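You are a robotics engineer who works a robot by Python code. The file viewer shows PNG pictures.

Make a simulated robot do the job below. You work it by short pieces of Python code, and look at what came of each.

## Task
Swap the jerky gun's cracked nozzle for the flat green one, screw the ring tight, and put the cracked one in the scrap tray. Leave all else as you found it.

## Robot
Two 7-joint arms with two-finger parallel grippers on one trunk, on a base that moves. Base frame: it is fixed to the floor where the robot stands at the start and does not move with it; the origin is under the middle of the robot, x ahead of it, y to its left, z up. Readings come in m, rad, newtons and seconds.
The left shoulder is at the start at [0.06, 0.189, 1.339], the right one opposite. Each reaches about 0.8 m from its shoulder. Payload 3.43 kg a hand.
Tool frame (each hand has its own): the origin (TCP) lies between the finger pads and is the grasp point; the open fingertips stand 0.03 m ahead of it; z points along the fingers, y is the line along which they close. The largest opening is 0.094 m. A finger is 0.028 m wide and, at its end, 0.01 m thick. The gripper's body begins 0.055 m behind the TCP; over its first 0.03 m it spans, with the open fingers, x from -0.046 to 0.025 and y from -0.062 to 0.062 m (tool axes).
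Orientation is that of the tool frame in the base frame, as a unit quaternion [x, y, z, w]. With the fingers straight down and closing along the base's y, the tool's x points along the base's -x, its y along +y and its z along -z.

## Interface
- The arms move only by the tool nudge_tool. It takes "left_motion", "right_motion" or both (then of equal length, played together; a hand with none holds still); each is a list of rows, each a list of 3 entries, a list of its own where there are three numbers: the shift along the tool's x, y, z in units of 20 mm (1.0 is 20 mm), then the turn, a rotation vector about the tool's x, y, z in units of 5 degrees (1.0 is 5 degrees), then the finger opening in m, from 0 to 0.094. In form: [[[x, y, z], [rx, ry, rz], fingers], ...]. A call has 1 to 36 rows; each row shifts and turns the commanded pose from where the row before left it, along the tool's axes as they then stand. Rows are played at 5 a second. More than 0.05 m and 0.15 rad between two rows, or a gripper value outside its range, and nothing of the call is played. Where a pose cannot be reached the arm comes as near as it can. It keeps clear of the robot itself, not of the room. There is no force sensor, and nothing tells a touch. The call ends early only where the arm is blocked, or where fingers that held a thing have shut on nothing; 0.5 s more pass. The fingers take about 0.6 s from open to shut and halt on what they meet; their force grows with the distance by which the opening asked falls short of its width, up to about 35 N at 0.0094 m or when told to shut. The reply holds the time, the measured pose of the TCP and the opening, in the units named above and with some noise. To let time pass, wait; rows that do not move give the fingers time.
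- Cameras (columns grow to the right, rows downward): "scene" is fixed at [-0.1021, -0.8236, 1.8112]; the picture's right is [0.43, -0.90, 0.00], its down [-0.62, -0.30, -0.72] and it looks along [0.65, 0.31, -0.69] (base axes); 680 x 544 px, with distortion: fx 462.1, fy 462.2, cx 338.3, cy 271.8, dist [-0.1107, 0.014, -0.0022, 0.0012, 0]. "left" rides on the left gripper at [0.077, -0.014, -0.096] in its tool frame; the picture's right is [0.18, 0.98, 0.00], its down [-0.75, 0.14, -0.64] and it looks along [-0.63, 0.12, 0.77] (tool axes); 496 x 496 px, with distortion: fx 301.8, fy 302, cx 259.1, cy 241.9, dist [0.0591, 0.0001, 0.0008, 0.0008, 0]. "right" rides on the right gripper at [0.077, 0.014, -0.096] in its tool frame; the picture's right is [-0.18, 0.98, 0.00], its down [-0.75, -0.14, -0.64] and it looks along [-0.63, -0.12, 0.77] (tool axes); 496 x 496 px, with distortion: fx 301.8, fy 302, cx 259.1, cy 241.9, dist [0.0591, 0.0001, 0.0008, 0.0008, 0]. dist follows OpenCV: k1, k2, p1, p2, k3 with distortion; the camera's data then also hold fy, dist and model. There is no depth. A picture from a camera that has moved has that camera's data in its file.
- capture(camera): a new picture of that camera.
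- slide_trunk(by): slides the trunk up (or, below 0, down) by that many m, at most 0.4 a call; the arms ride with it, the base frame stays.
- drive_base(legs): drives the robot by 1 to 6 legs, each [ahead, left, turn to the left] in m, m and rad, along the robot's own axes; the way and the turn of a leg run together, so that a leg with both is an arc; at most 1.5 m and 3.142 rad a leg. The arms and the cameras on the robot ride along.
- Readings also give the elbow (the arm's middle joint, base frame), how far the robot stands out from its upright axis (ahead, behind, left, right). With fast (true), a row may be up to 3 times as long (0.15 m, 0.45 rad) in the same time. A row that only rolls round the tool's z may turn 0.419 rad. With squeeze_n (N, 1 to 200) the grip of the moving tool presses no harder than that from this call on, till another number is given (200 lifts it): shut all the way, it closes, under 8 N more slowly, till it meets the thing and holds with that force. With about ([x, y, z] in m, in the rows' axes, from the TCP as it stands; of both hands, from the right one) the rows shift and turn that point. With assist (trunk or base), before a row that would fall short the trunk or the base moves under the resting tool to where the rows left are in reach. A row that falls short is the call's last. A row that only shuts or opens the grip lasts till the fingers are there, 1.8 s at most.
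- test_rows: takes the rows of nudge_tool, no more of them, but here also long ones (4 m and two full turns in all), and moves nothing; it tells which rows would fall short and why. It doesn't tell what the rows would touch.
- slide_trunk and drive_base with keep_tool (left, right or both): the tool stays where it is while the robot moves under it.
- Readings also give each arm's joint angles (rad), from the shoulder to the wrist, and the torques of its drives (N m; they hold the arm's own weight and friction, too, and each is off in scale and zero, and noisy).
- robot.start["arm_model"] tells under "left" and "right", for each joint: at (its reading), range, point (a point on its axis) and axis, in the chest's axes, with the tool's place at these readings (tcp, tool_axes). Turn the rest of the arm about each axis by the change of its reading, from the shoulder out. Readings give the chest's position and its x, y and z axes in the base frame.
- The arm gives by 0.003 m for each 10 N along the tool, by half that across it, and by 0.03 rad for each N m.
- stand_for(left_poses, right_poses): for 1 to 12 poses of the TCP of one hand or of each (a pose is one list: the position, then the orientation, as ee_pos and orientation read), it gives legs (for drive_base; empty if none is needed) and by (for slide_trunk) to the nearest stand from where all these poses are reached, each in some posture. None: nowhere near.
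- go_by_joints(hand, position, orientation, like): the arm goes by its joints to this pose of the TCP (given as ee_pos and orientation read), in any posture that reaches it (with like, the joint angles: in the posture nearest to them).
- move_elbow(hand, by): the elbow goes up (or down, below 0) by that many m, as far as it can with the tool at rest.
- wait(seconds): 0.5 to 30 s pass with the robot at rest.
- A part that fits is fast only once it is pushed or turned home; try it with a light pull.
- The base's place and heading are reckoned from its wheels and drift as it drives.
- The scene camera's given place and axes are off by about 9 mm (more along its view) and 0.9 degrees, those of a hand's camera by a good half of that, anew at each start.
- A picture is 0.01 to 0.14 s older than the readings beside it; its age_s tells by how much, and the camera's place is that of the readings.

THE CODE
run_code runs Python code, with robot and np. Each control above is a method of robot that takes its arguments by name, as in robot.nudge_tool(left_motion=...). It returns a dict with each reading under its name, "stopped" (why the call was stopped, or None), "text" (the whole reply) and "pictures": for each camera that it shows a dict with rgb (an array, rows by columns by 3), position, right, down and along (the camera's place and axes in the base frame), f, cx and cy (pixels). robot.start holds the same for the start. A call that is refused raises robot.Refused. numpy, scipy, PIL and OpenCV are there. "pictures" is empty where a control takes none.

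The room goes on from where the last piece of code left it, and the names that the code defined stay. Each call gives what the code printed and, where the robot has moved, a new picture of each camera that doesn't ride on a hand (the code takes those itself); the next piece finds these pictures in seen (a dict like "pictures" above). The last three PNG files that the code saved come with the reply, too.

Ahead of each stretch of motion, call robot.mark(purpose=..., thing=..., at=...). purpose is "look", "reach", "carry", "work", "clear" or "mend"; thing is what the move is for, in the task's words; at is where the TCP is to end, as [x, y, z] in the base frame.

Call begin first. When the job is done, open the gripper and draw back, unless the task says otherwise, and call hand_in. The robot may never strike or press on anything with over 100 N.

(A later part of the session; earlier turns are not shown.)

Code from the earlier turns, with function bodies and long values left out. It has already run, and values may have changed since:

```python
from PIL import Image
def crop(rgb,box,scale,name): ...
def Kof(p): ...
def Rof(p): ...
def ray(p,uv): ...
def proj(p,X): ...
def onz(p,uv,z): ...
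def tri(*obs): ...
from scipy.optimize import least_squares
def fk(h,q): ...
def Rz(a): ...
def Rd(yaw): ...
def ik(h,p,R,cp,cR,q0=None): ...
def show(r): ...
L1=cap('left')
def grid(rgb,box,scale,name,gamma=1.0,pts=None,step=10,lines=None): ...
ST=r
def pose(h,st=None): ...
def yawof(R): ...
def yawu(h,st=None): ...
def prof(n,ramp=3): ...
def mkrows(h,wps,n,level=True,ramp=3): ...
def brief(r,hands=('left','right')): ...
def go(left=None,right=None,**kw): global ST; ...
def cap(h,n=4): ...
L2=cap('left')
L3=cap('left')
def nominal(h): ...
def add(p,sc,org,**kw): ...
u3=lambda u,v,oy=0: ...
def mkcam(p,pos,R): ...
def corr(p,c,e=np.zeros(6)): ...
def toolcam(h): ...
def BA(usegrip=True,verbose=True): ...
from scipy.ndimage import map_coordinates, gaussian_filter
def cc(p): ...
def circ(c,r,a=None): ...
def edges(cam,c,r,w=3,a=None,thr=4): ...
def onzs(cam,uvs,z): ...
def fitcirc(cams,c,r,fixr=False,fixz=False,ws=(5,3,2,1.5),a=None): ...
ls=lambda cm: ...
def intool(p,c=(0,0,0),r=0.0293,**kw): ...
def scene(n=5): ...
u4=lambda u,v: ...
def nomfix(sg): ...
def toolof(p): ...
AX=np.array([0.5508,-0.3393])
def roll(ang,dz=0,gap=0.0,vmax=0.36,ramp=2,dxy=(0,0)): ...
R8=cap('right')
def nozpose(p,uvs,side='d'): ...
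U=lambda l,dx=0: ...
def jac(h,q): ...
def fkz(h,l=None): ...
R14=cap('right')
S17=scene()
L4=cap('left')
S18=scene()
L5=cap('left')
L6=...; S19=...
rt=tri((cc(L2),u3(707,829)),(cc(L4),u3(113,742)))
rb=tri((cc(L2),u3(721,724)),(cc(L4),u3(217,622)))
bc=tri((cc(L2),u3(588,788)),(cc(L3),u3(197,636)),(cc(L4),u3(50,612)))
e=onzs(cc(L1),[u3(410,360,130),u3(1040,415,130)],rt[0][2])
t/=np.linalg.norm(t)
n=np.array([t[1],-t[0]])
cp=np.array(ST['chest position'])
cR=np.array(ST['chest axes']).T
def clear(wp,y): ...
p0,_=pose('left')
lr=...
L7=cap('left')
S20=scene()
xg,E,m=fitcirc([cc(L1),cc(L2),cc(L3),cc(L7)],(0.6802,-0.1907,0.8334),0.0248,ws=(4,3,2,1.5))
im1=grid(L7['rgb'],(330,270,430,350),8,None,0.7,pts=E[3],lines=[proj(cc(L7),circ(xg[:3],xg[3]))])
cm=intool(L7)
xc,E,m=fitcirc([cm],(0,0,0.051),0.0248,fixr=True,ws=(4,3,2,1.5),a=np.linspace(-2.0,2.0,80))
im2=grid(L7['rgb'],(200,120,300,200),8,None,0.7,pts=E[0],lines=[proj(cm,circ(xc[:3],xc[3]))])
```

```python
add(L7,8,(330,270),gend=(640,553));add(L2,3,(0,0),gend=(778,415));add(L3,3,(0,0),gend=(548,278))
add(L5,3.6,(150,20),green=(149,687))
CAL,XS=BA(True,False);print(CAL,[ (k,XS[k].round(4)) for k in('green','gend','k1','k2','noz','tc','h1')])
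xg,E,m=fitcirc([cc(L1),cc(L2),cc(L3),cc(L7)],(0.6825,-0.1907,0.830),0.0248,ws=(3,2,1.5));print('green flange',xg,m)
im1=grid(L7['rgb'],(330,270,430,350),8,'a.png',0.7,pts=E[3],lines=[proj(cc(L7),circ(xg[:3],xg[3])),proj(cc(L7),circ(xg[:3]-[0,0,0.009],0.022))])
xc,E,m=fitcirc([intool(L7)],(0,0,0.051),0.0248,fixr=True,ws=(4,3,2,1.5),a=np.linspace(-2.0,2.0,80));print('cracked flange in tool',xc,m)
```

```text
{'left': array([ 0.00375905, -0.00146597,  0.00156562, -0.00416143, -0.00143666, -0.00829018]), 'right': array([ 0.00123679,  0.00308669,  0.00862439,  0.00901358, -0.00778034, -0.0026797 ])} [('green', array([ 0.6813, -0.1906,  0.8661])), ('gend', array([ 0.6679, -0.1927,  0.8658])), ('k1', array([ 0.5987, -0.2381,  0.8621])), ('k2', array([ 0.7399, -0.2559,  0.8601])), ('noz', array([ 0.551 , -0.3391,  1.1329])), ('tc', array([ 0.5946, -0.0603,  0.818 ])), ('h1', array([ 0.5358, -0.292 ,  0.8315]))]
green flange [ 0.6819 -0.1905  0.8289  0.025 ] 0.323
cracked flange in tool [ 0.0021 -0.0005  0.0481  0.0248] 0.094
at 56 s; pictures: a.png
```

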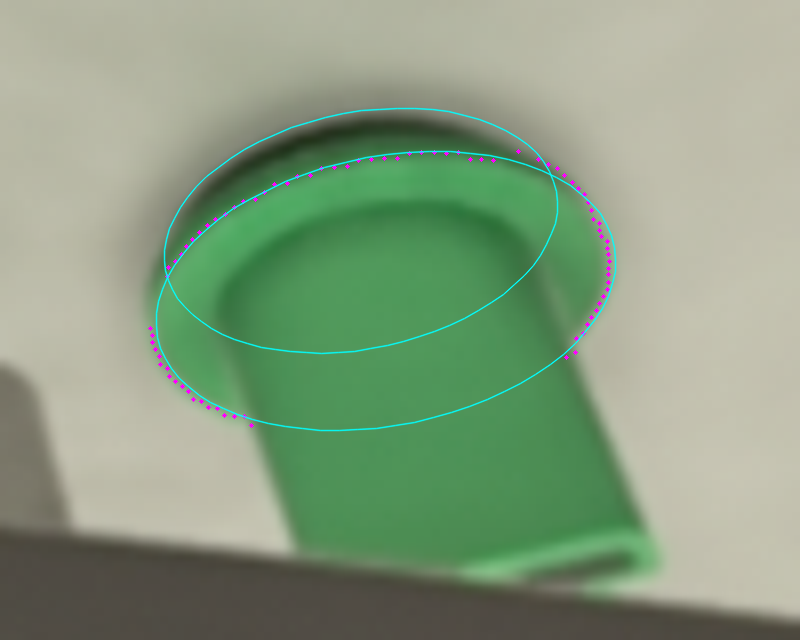

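```python
lr=mkrows('left',[((0.731,-0.369,0.8808),1.0,0)],5)
r=go(left=lr);print(fkz('left'))
L8=cap('left')
robot.mark(purpose='clear',thing='cracked nozzle in the scrap tray',at=[0.731,-0.369,0.881])
r=go(left=[[[0,0,0],[0,0,0],0.032]])
L9=cap('left')
Image.fromarray(np.hstack([grid(p['rgb'],(150,20,360,320),3.6,None,0.8) for p in (L8,L9)])).save('b.png')
robot.mark(purpose='reach',thing='flat green nozzle',at=[0.6815,-0.1906,0.880])
lr=mkrows('left',[((0.731,-0.367,0.915),0.99,0.034),((0.728,-0.28,0.94),0.68,0.034),((0.688,-0.198,0.935),0.22,0.034),((0.6815,-0.1906,0.917),0.14,0.034)],11)
r=go(left=lr);L10=cap('left');print(fkz('left'),toolof(L10)[0].round(4))
crop(L10['rgb'],(0,0,496,350),3,'a.png')
```

```text
left max step 0.010350147610326977 0.0023661838679895895
t 56.8 stopped None chest [0.2105, -0.2093, 1.3409]
left [ 0.7313 -0.3696  0.8837] yaw 0.994 zaxis [0.0035 0.0019] gap 0.0102 
   q [-0.225, 1.527, 0.168, 0.852, -0.007, 0.592, 1.672] tau [-0.27, -14.18, -7.97, -2.95, 0.07, -0.04, 0.03]
[ 0.7316 -0.3688  0.884 ]
t 57.4 stopped None chest [0.2112, -0.2095, 1.3408]
left [ 0.7302 -0.3691  0.8807] yaw 0.994 zaxis [0.0008 0.0027] gap 0.0316 
   q [-0.223, 1.531, 0.169, 0.85, -0.007, 0.588, 1.67] tau [-0.01, -16.37, -9.05, -2.83, 0.01, -0.06, 0.09]
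left max step 0.03469426125418494 0.1275404396768257
t 60.1 stopped None chest [0.211, -0.2091, 1.3419]
left [ 0.681  -0.1892  0.9163] yaw 0.144 zaxis [-0.0038 -0.0023] gap 0.0344 
   q [0.091, 1.079, 0.456, 1.52, 0.045, 0.087, 0.454] tau [0.4, -13.64, -6.6, -1.0, -0.04, -0.04, 0.06]
[ 0.6807 -0.1883  0.9161] [ 0.6818 -0.1906  0.9169]
at 60 s; pictures: scene, b.png, a.png
```

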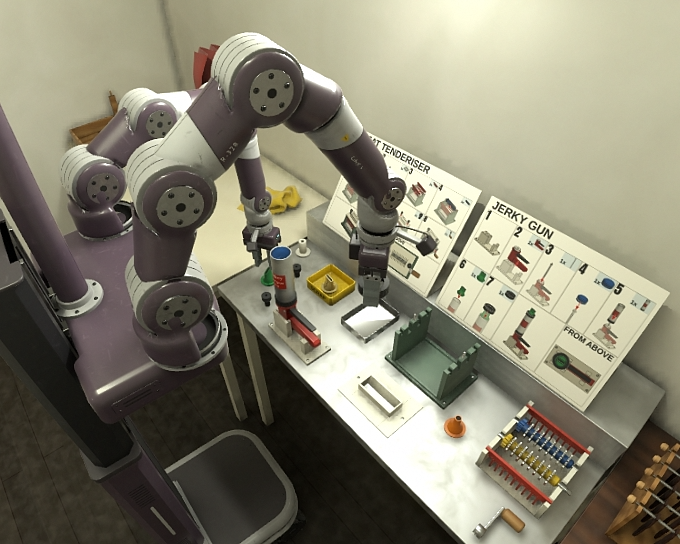

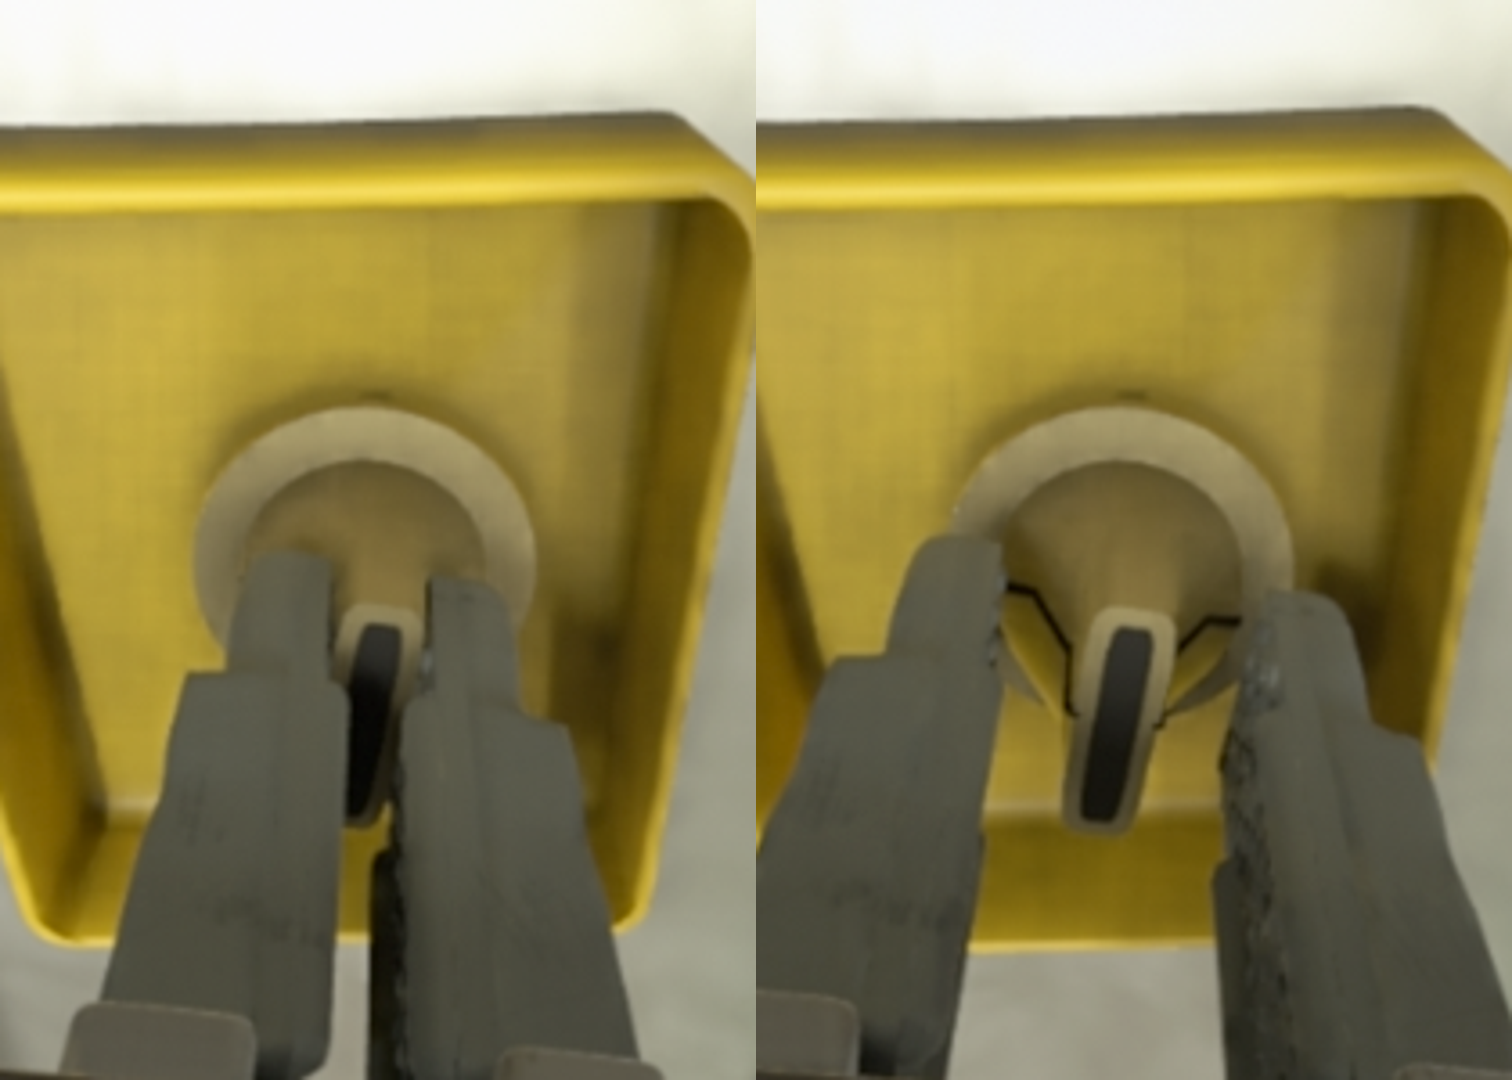

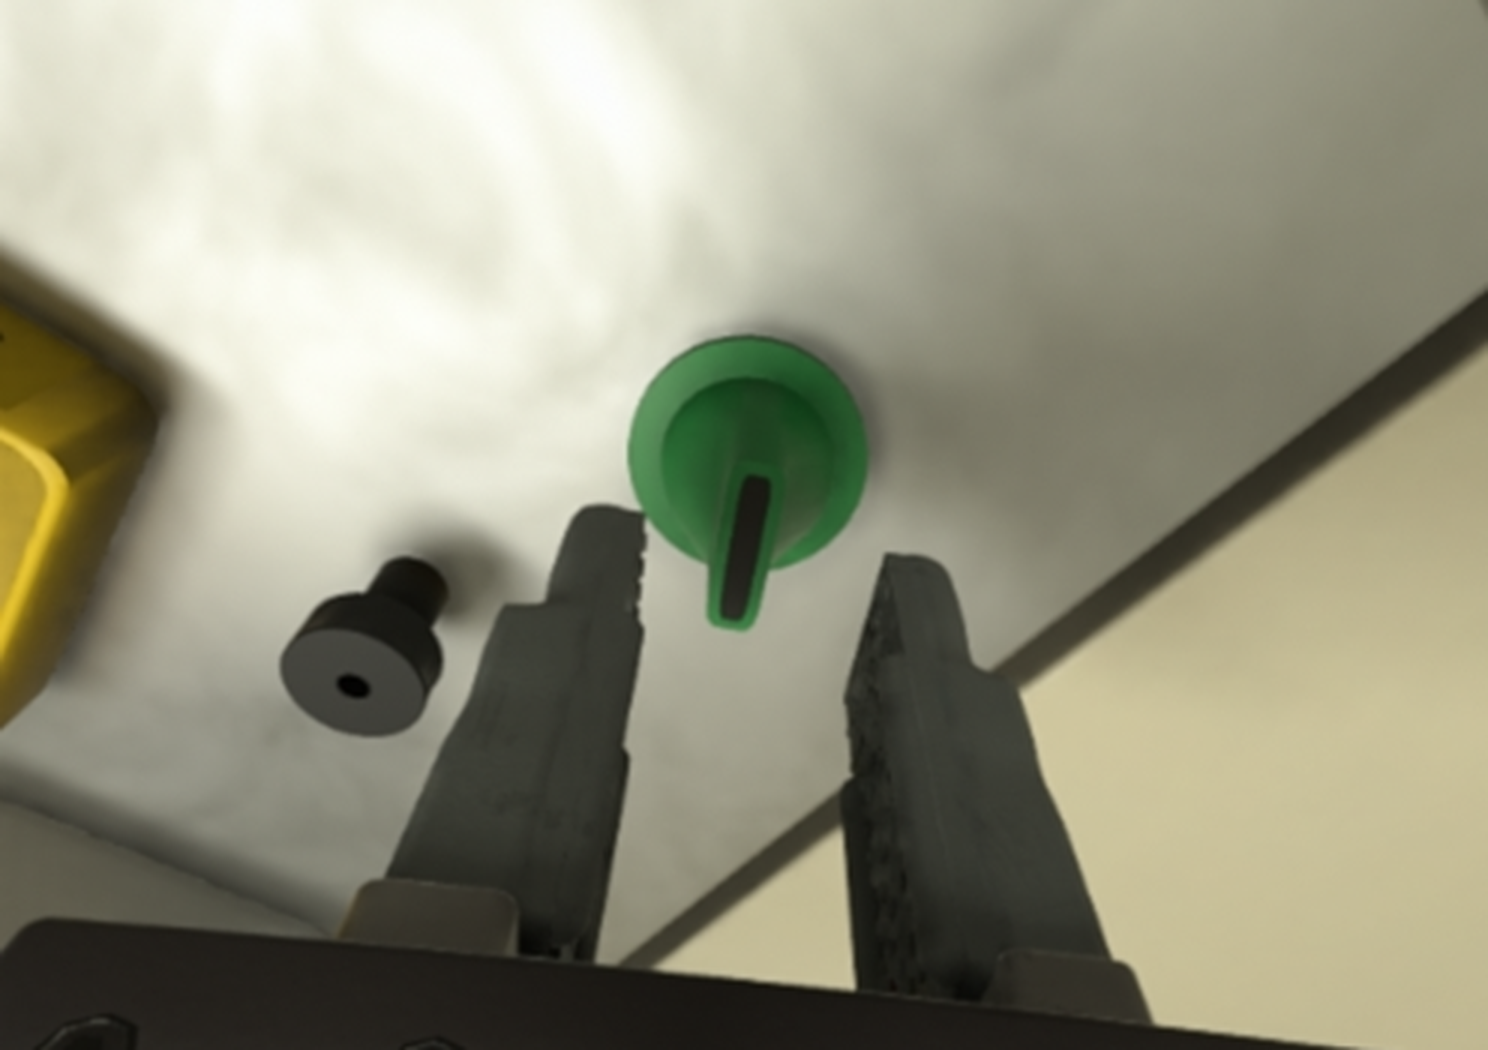

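```python
A=np.linspace(-2.6,2.6,100)
for p,uv in ((L4,[u3(764,470),u3(740,617)]),(L10,[u3(757,476),u3(731,620)])):
    cm=intool(p);x,E,m=fitcirc([cm],(0,-0.001,0.087),0.025,fixr=True,ws=(4,3,2,1.5),a=A)
    e=onzs(cm,uv,0.0512);print(x,m,e.mean(0).round(4),np.linalg.norm(e[0]-e[1]).round(4),np.arctan2(*(e[0]-e[1])[[1,0]]).round(3))
    x,E,m=fitcirc([cm],(0,-0.001,0.087),0.025,fixz=True,ws=(4,3,2,1.5),a=A);print('   ',x)
    x,E,m=fitcirc([cm],(0,-0.001,0.087),0.018,fixz=True,ws=(3,2,1.5),a=A*0.7);print('   inner',x)
```

```text
[ 0.0007 -0.0005  0.0856  0.025 ] 0.14 [-0.0006 -0.0005  0.0512] 0.0294 -0.014
    [ 0.     -0.0004  0.087   0.0252]
   inner [-0.0002 -0.0005  0.087   0.0183]
[-0.0002 -0.0017  0.0858  0.025 ] 0.145 [-0.0017 -0.0017  0.0512] 0.0292 0.006
    [-0.0008 -0.0017  0.087   0.0252]
   inner [-0.0014 -0.0016  0.087   0.0182]
at 60 s; pictures: none, as the robot has not moved
```

```python
d=np.diff(np.r_[0,prof(4,2)])
rows=[[[-0.001*k/0.02,-0.0015*k/0.02,0.0368*k/0.02],[0,0,0.005*k/np.radians(5)],g] for k,g in zip(d,(0.034,0.03,0.026,0.026))]+[[[0,0,0],[0,0,0],0.0]]
r=go(left=rows,squeeze_n=20)
L11=cap('left');print(fkz('left'),toolof(L11)[0].round(4))
x,E,m=fitcirc([intool(L11)],(0.002,0,0.048),0.0248,fixr=True,ws=(5,3,2,1.5),a=np.linspace(-2.0,2.0,80));print('green flange in tool',x,m)
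if 0.008<r['left_finger_gap']<0.014 and np.linalg.norm(x[:3]-xc[:3])<0.004:
    robot.mark(purpose='carry',thing='flat green nozzle onto the barrel',at=[0.5525,-0.3398,1.147])
    p0,_=pose('left')
    lr=mkrows('left',[((p0[0],p0[1],0.93),0.18,0),((0.668,-0.205,1.08),0.52,0),((0.615,-0.268,1.188),0.93,0),((0.558,-0.333,1.186),1.15,0),((0.5525,-0.3398,1.164),1.175,0)],17)
    t=robot.test_rows(left_motion=lr)['text'];print(t)
    if t.startswith('every'):
        r=go(left=lr);L12=cap('left');print(fkz('left'),toolof(L12)[0].round(4))
        Image.fromarray(np.hstack([grid(p['rgb'],(170,40,330,280),4.7,None,1.0) for p in (L6,L12)])).save('a.png')
        S21=scene();Image.fromarray(np.hstack([grid(p,(235,200,345,370),6,None) for p in (S19,S21)])).save('b.png')
else: crop(L11['rgb'],(0,0,496,350),3,'a.png')
```

```text
t 62.6 stopped None chest [0.2108, -0.2091, 1.3419]
left [ 0.6808 -0.1912  0.8788] yaw 0.136 zaxis [-0.004  -0.0003] gap 0.0102 
   q [0.086, 1.204, 0.442, 1.417, 0.024, 0.079, 0.471] tau [-0.6, -14.12, -6.81, -1.35, -0.08, -0.07, 0.07]
[ 0.6818 -0.1903  0.8802] [ 0.6831 -0.1907  0.8805]
green flange in tool [ 0.0013 -0.0001  0.0486  0.0248] 0.105
left max step 0.035639973931154846 0.0951187571883467
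every row is in reach
t 66.3 stopped None chest [0.2108, -0.2102, 1.3418]
left [ 0.5529 -0.3417  1.1659] yaw 1.182 zaxis [0.005  0.0033] gap 0.0103 
   q [-0.485, 0.361, 0.33, 1.948, -0.016, 0.503, 2.124] tau [-0.21, -10.8, -7.85, -2.6, 0.08, -0.11, 0.07]
[ 0.5528 -0.3397  1.1653] [ 0.5541 -0.3405  1.1666]
at 66 s; pictures: scene, a.png, b.png
```

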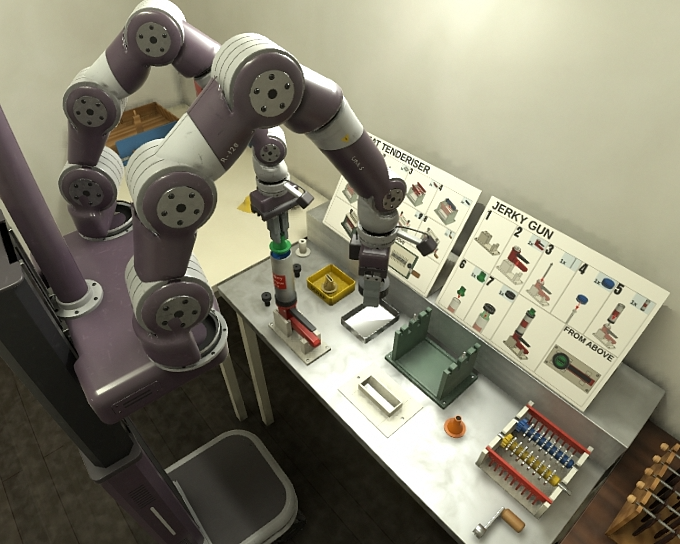

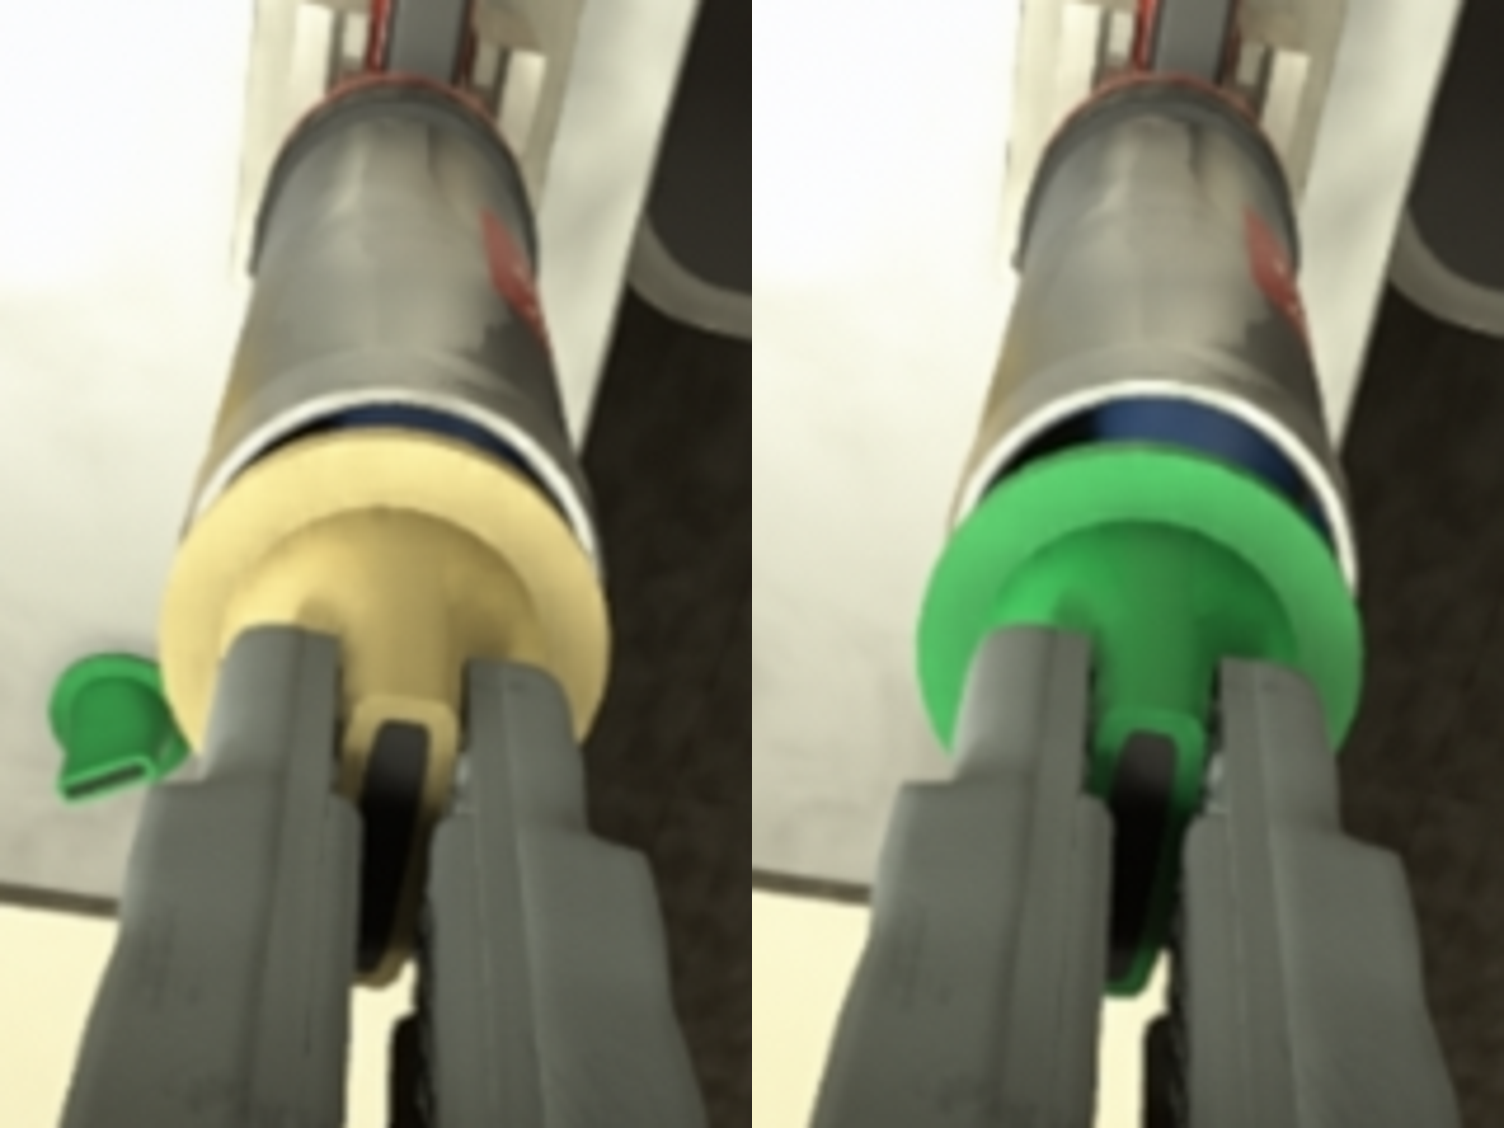

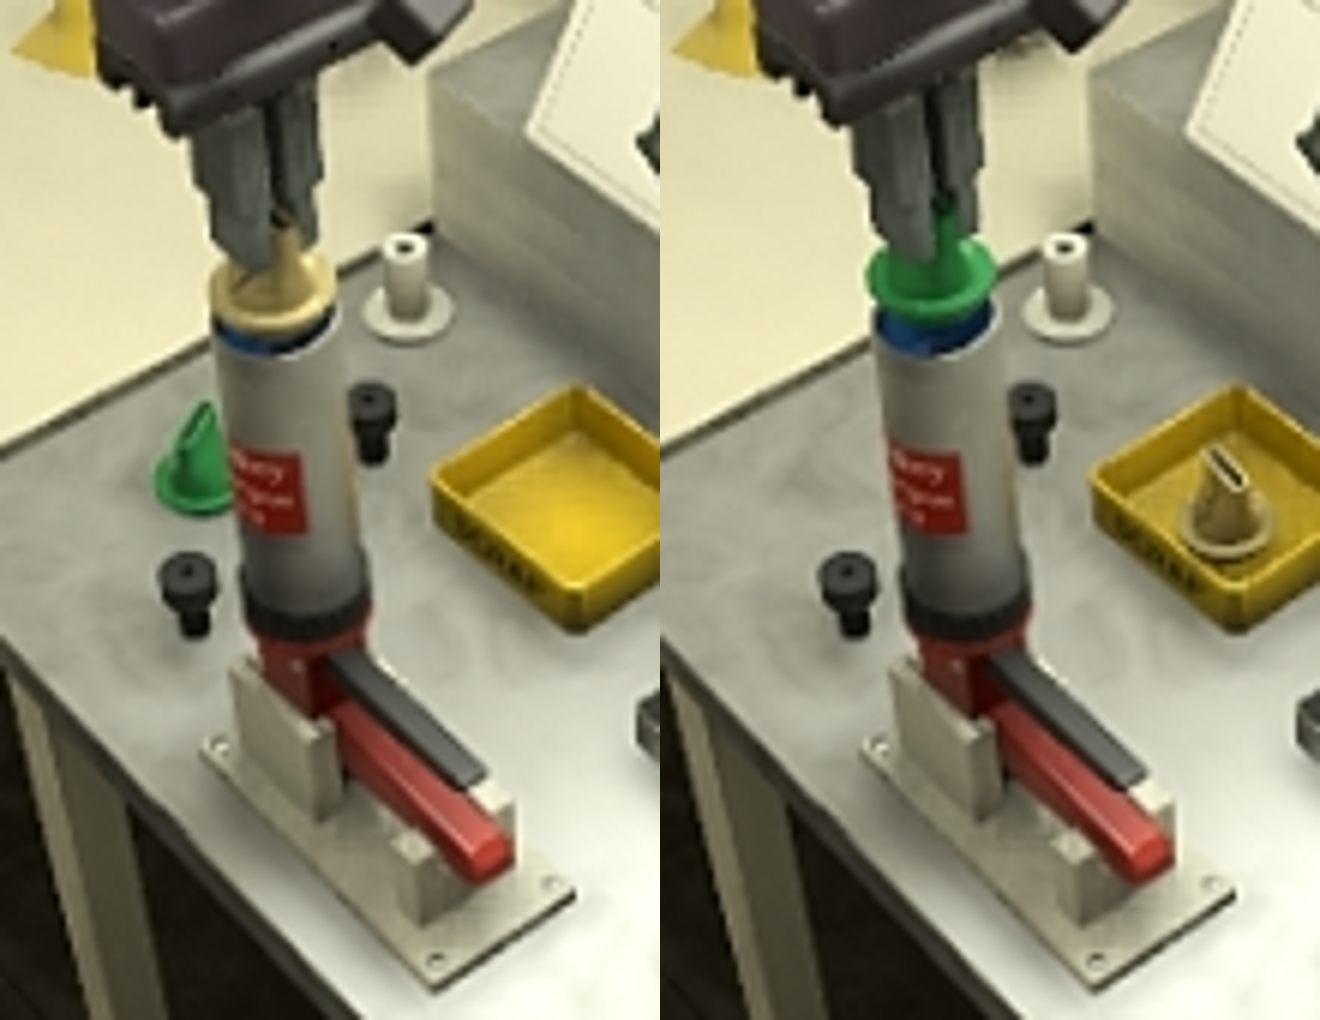

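```python
print(toolof(L5)[0],toolof(L6)[0],toolof(L12)[0])
ims=[]
for p,z,c0 in ((L6,0.065,(0.002,-0.0005)),(L12,0.070,(0.002,0.001))):
    cm=intool(p)
    # rim centre line = brightest ridge
    x=np.array([*c0,z,0.0243])
    for it in range(3):
        a=np.linspace(-1.15,1.05,50);pts=[]
        for ai in a:
            rs=np.arange(-0.003,0.003,0.00005)+x[3];Q=proj(cm,x[:3]+rs[:,None]*[np.cos(ai),np.sin(ai),0])
            v=map_coordinates(p['rgb'][...,2].astype(float),[Q[:,1],Q[:,0]],order=3);w=np.maximum(v-(v.max()-30),0);pts.append((Q*w[:,None]).sum(0)/w.sum())
        P=onzs(cm,pts,z)[:,:2]
        s=least_squares(lambda c:(np.linalg.norm(P-c,axis=1)-x[3])*1e3,x[:2],loss='cauchy',f_scale=0.2,x_scale=1e-3);x[:2]=s.x
    s3=least_squares(lambda c:(np.linalg.norm(P-c[:2],axis=1)-c[2])*1e3,[*x[:2],x[3]],loss='cauchy',f_scale=0.2,x_scale=1e-3)
    xf,E,m=fitcirc([cm],(0.0015,0,0.0483),0.0248,fixr=True,ws=(4,3,2,1.5),a=np.linspace(-2.0,2.0,80))
    xi,E,m=fitcirc([cm],(0.0015,0,0.0483),0.018,fixz=True,ws=(4,3,2,1.5),a=np.linspace(-1.3,1.3,60))
    print('rim',x.round(4),s3.x.round(4),'flange',xf,'inner',xi)
    ims.append(grid(p['rgb'],(195,105,310,200),6.5,None,1.0,pts=pts,lines=[proj(cm,circ(xf[:3],xf[3]))]))
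Image.fromarray(np.hstack(ims)).save('a.png')
```

```text
[ 0.55269003 -0.34040789  1.14669396] [ 0.55188362 -0.33928001  1.16003222] [ 0.55408171 -0.340543    1.16663051]
rim [0.0013 0.0005 0.065  0.0243] [0.0013 0.0005 0.0242] flange [ 0.0035 -0.0003  0.0471  0.0248] inner [ 0.0019 -0.0002  0.0483  0.0179]
rim [0.0006 0.0016 0.07   0.0243] [0.0008 0.0016 0.0241] flange [0.0008 0.0005 0.048  0.0248] inner [0.0005 0.0003 0.0483 0.0181]
at 66 s; pictures: a.png
```

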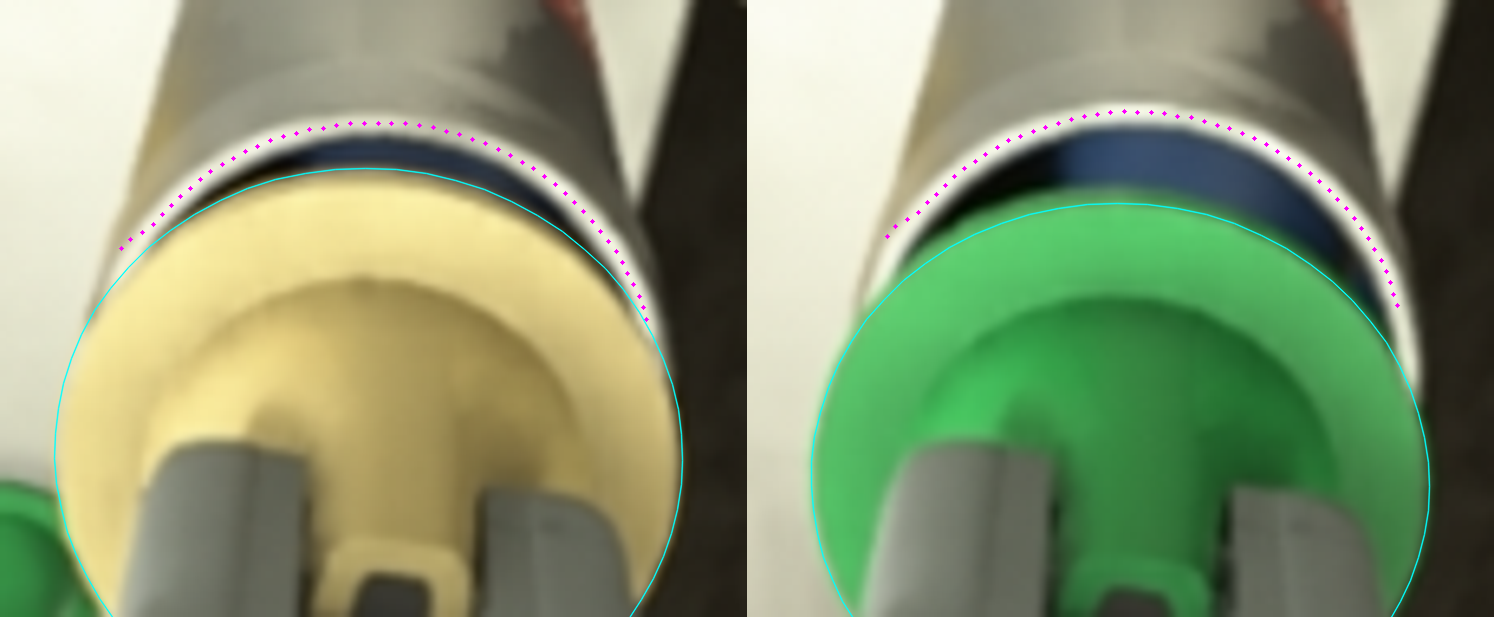

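```python
rows=[[[0.0002/0.02,0.0012/0.02,0.005/0.02],[0,0,0],0.0]]+[[[0,0,d/0.02],[0,0,0],0.0] for d in (0.006,0.004,0.003,0.002,0.0015)]
r=go(left=rows);L13=cap('left');print(fkz('left'),toolof(L13)[0].round(4))
Image.fromarray(np.hstack([grid(p['rgb'],(170,40,330,280),4.7,None,1.0) for p in (L5,L13)])).save('a.png')
S22=scene();Image.fromarray(np.hstack([grid(p,(255,220,315,300),12,None) for p in (S18,S22)])).save('b.png')
```

```text
t 67.8 stopped None chest [0.2089, -0.2084, 1.342]
left [ 0.5528 -0.3418  1.1463] yaw 1.179 zaxis [0.0072 0.    ] gap 0.0103 
   q [-0.483, 0.401, 0.356, 1.934, -0.014, 0.447, 2.122] tau [-0.18, -7.47, -6.36, -2.55, 0.14, -0.16, 0.02]
[ 0.5522 -0.3389  1.1469] [ 0.5528 -0.3396  1.1468]
at 68 s; pictures: scene, a.png, b.png
```

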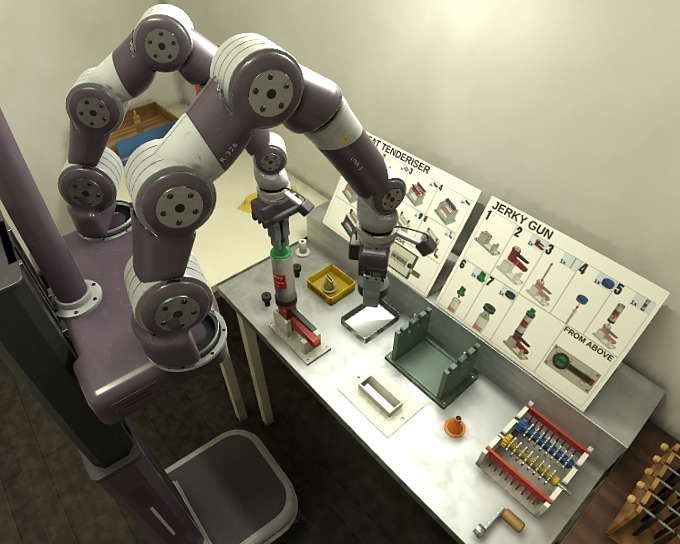

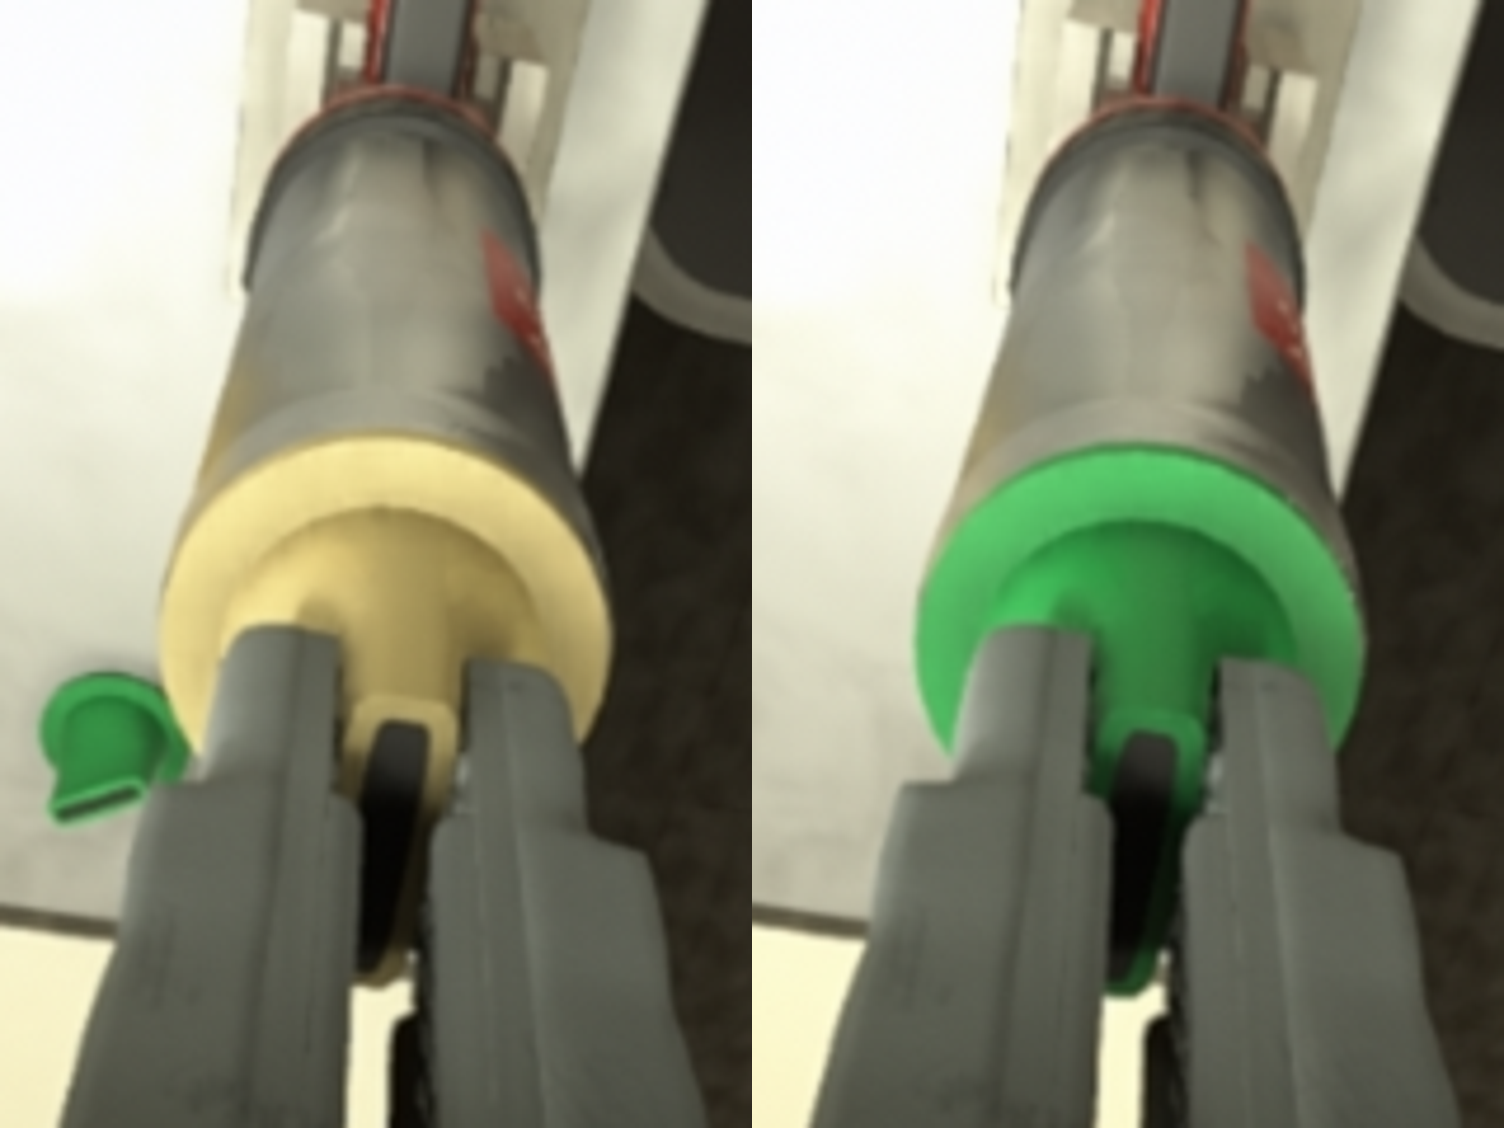

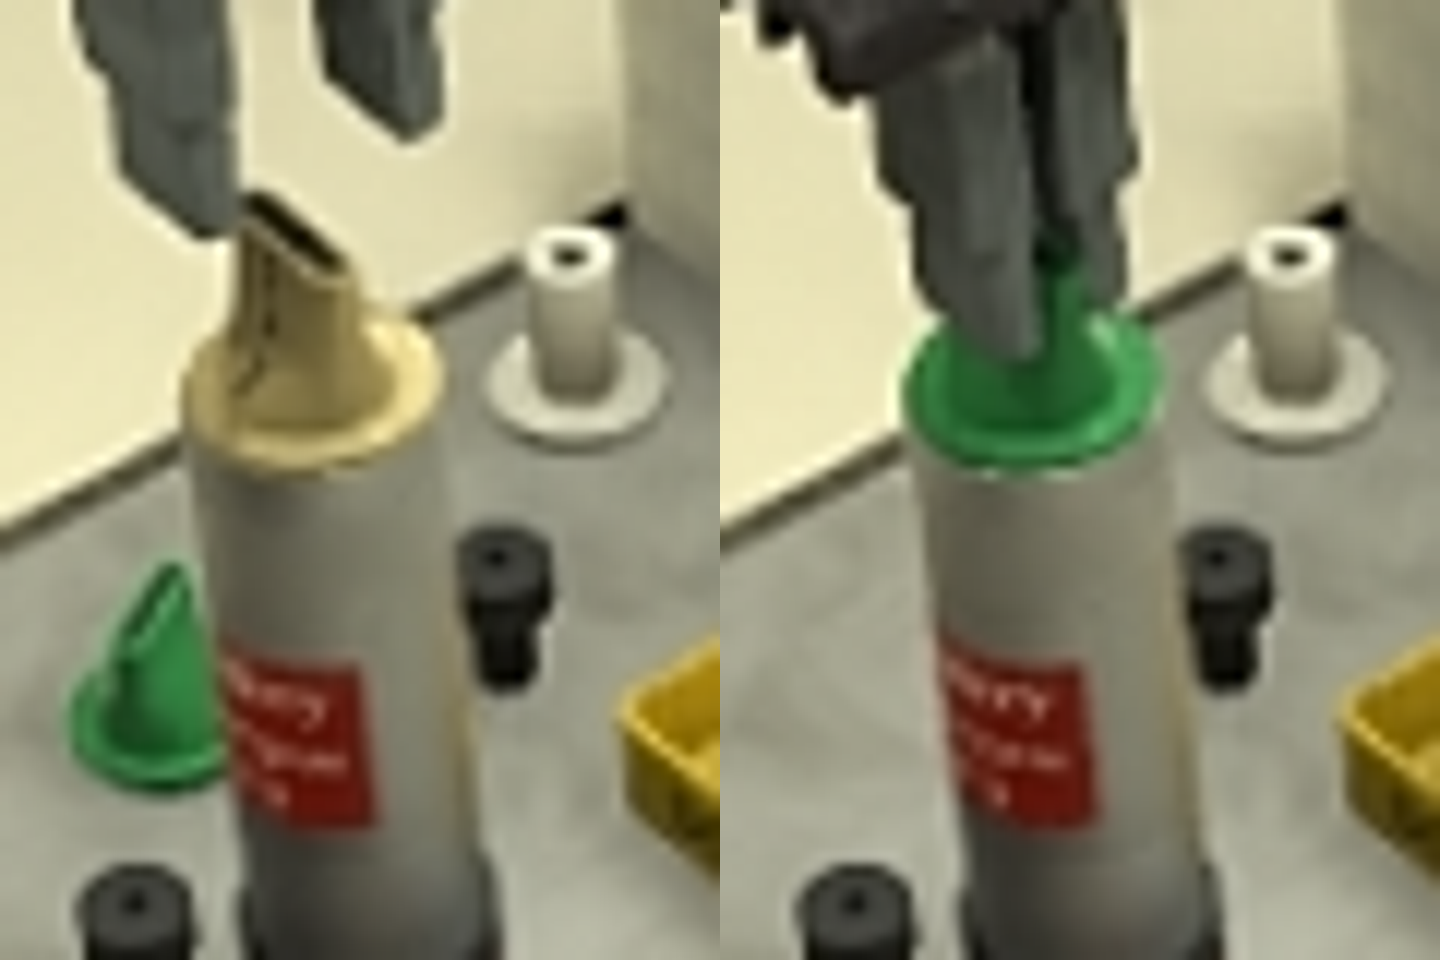

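```python
robot.mark(purpose='clear',thing='flat green nozzle',at=[0.57,-0.115,1.21])
r=go(left=[[[0,0,-0.002/0.02],[0,0,0],0.034],[[0,0,0],[0,0,0],0.036]],squeeze_n=200)
L14=cap('left')
robot.mark(purpose='carry',thing="jerky gun's ring onto the barrel",at=[0.552,-0.340,1.112])
p0,_=pose('left')
lr=mkrows('left',[((p0[0],p0[1],1.18),1.17,0.04),((0.555,-0.30,1.205),1.03,0.05),((0.57,-0.115,1.21),0.35,0.07)],12)+[[[0,0,0],[0,0,0],0.07]]*4
rr=[[[0,0,0],[0,0,0],0.0]]*3+mkrows('right',[((0.54,-0.378,1.19),2.85,0),((0.552,-0.3405,1.178),3.04,0),((0.552,-0.340,1.158),3.06,0)],13)
t=robot.test_rows(left_motion=lr,right_motion=rr)['text'];print(t)
if t.startswith('every') and r['left_finger_gap']>0.025:
    r=go(lr,rr);R18=cap('right');print(fkz('right'),toolof(R18)[0].round(4))
    Image.fromarray(np.hstack([grid(p['rgb'],(150,20,360,320),3.6,None,0.7) for p in (L14,R18)])).save('a.png')
    S23=scene();Image.fromarray(np.hstack([grid(p,(250,200,315,290),11,None) for p in (S17,S23)])).save('b.png')
```

```text
t 68.6 stopped None chest [0.2093, -0.209, 1.3427]
left [ 0.5514 -0.342   1.1457] yaw 1.179 zaxis [0.0072 0.    ] gap 0.0358 
   q [-0.485, 0.398, 0.358, 1.939, -0.014, 0.443, 2.124] tau [-0.06, -10.53, -8.0, -2.87, -0.04, 0.02, 0.05]
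left max step 0.03138141935025618 0.10735998325655058
right max step 0.028992204411986133 0.12698280146782592
every row is in reach
t 72.8 stopped None chest [0.2091, -0.2077, 1.3426]
left [ 0.5704 -0.1139  1.2092] yaw 0.352 zaxis [-0.0079 -0.0014] gap 0.0686 
   q [0.229, -0.038, 0.37, 2.34, 0.007, 0.475, 0.565] tau [-0.24, -5.21, -6.63, -3.29, 0.02, 0.08, 0.05]
right [ 0.5534 -0.3399  1.1594] yaw 3.066 zaxis [-0.0001 -0.002 ] gap 0.0581 
   q [-0.618, 0.394, 0.417, 1.759, -0.005, 0.571, -2.89] tau [0.09, -11.85, -8.53, -3.97, 0.01, -0.04, 0.03]
[ 0.5511 -0.3389  1.1599] [ 0.5511 -0.3396  1.1578]
at 73 s; pictures: scene, a.png, b.png
```

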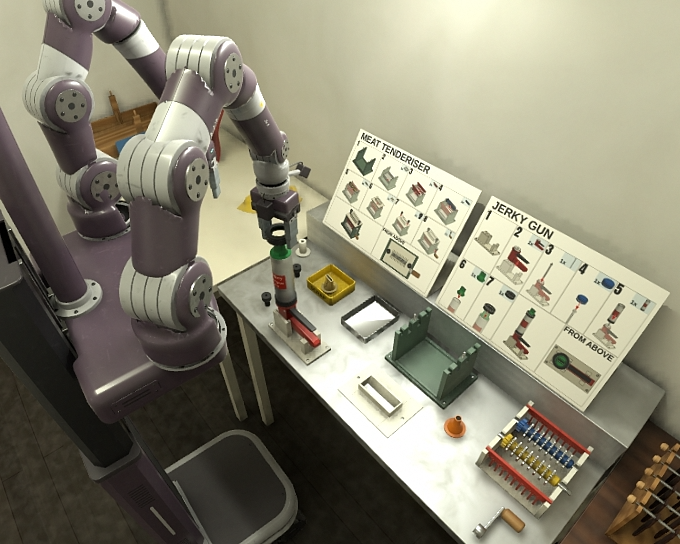

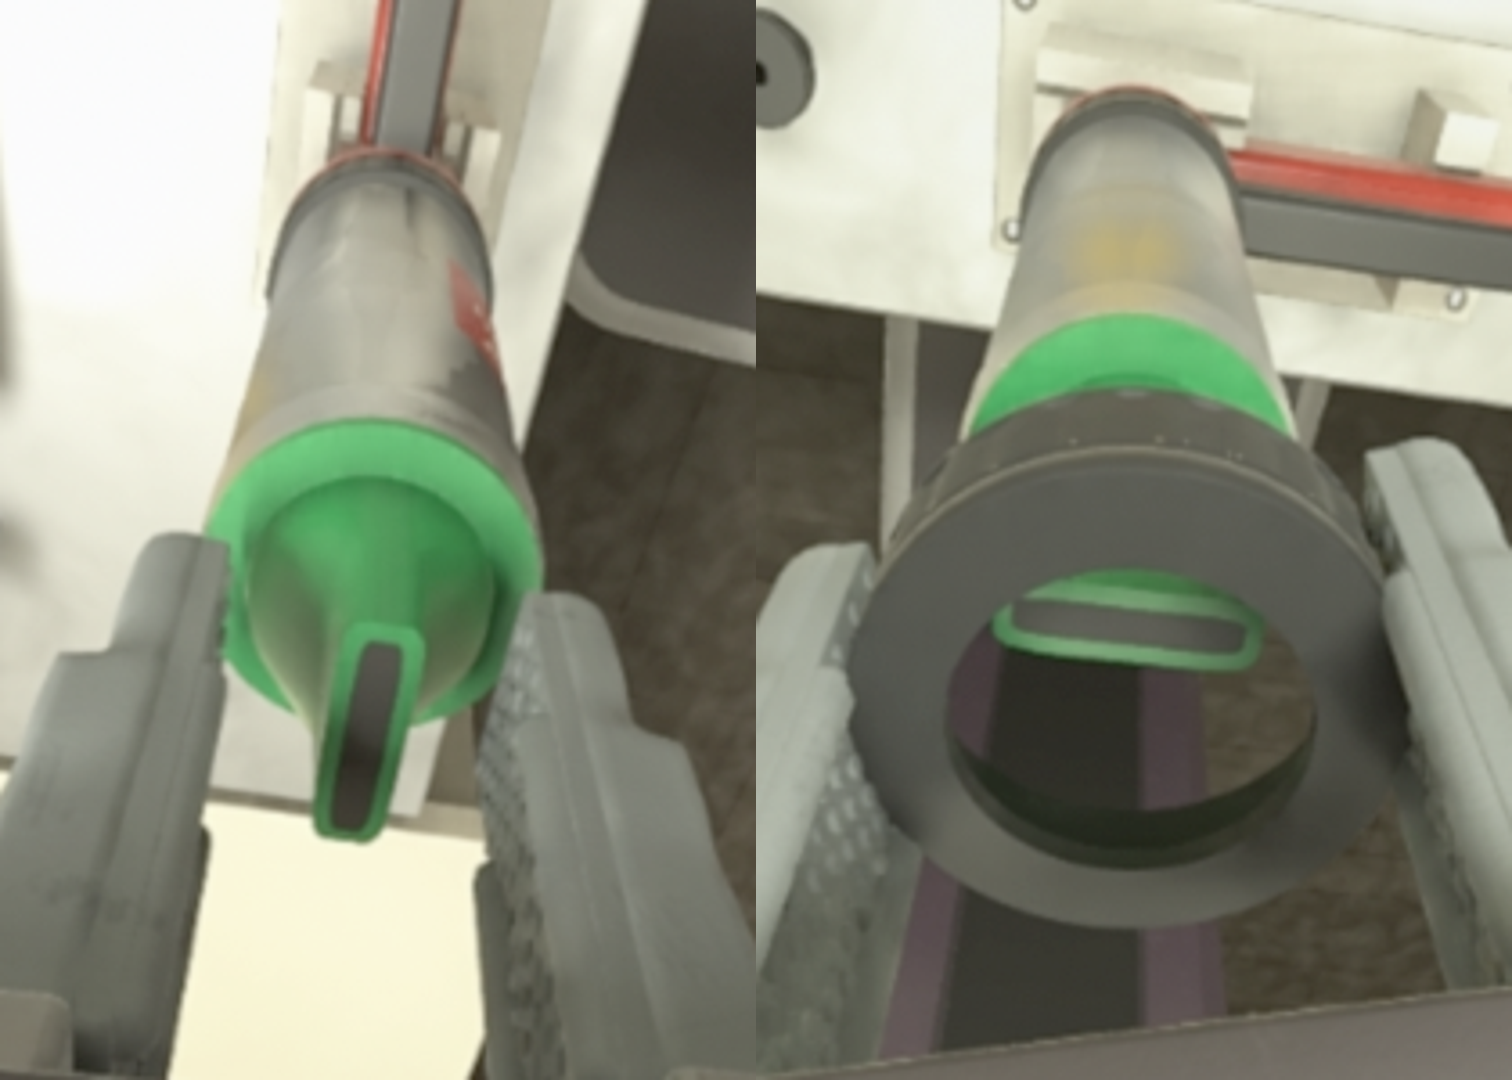

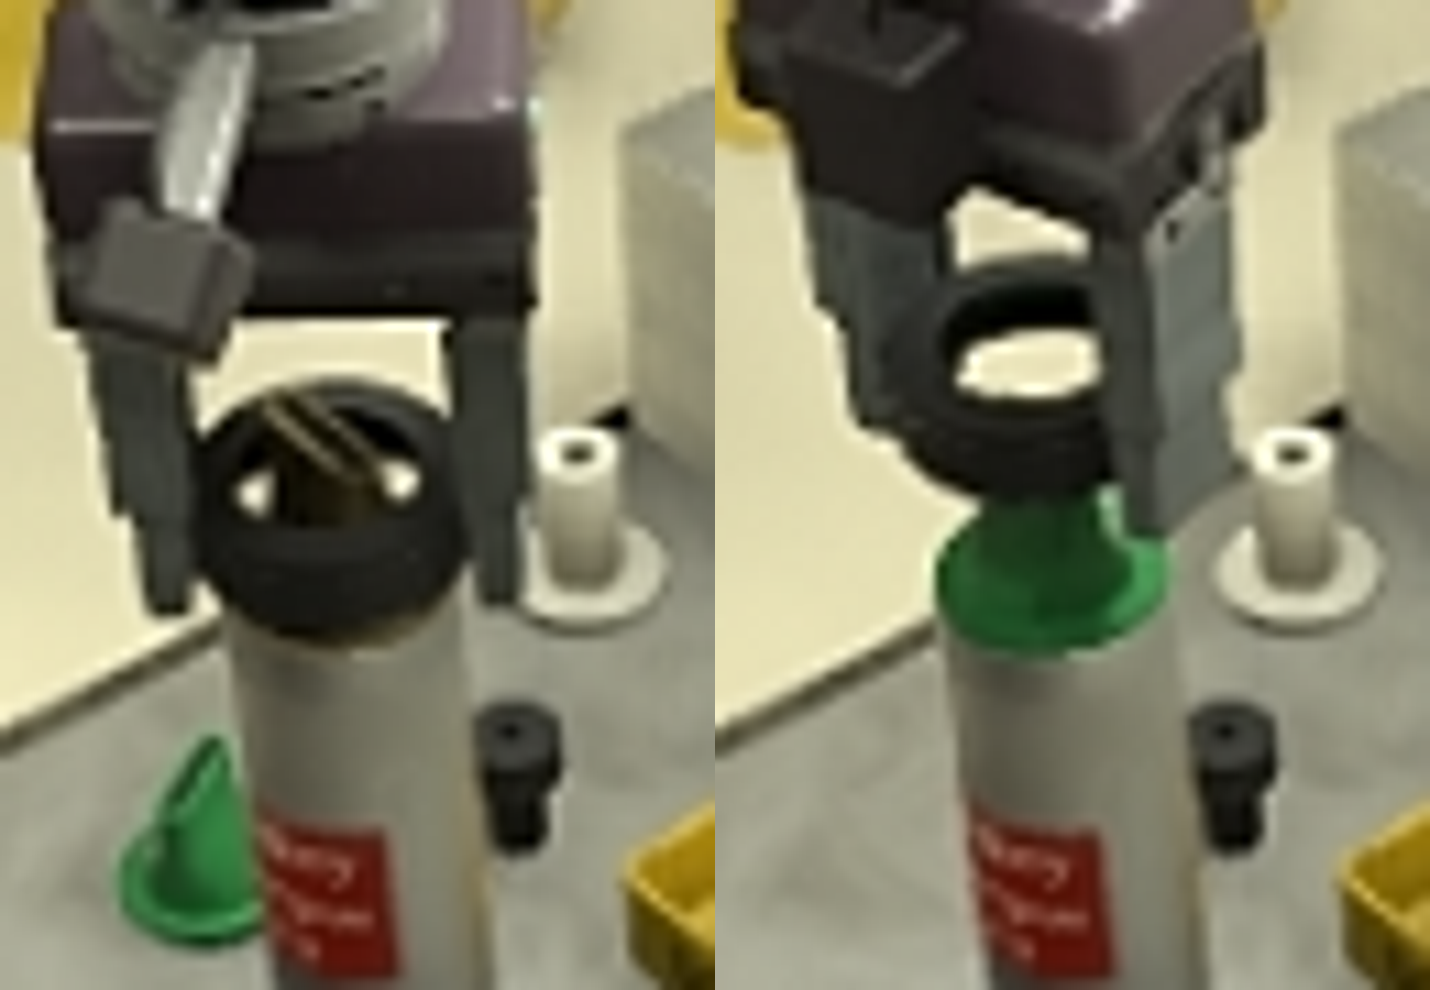

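```python
def slot(p,uv,dx=756):
    cm=intool(p);uv=U(uv,dx)
    from scipy.optimize import brentq
    return lambda z:(onzs(cm,uv,z).mean(0).round(4),np.linalg.norm(np.diff(onzs(cm,uv,z),axis=0)).round(4))
print('now',slot(R18,[(1012,612),(1246,639)])(0.026))
print('R14',slot(R14,[(968,886),(1292,915)])(0.0094-0.030))
print('R8',slot(R8,[(962,936),(1298,965)])(0.0033-0.030))
for p in (R8,R14,R18):
    x,E,m=fitcirc([intool(p)],(0,0.0003,0.001),0.019,fixz=True,ws=(3,2,1.5),a=np.linspace(-1.4,1.4,60));print(x,m)
x,E,m=fitcirc([intool(R18)],(0,0.0,0.062),0.025,fixz=True,fixr=True,ws=(3,2,1.5),a=np.linspace(-0.7,1.0,60));print(x,m)
```

```text
now (array([-0.0011, -0.0005,  0.026 ]), np.float64(0.0294))
R14 (array([-0.0023, -0.0002, -0.0206]), np.float64(0.0303))
R8 (array([-0.0023, -0.0002, -0.0267]), np.float64(0.03))
[0.0011 0.0001 0.001  0.0181] 0.129
[0.0029 0.0003 0.001  0.0168] 0.125
[-0.0021  0.0001  0.001   0.0207] 0.142
[-0.0001 -0.0005  0.062   0.025 ] 0.085
at 73 s; pictures: none, as the robot has not moved
```

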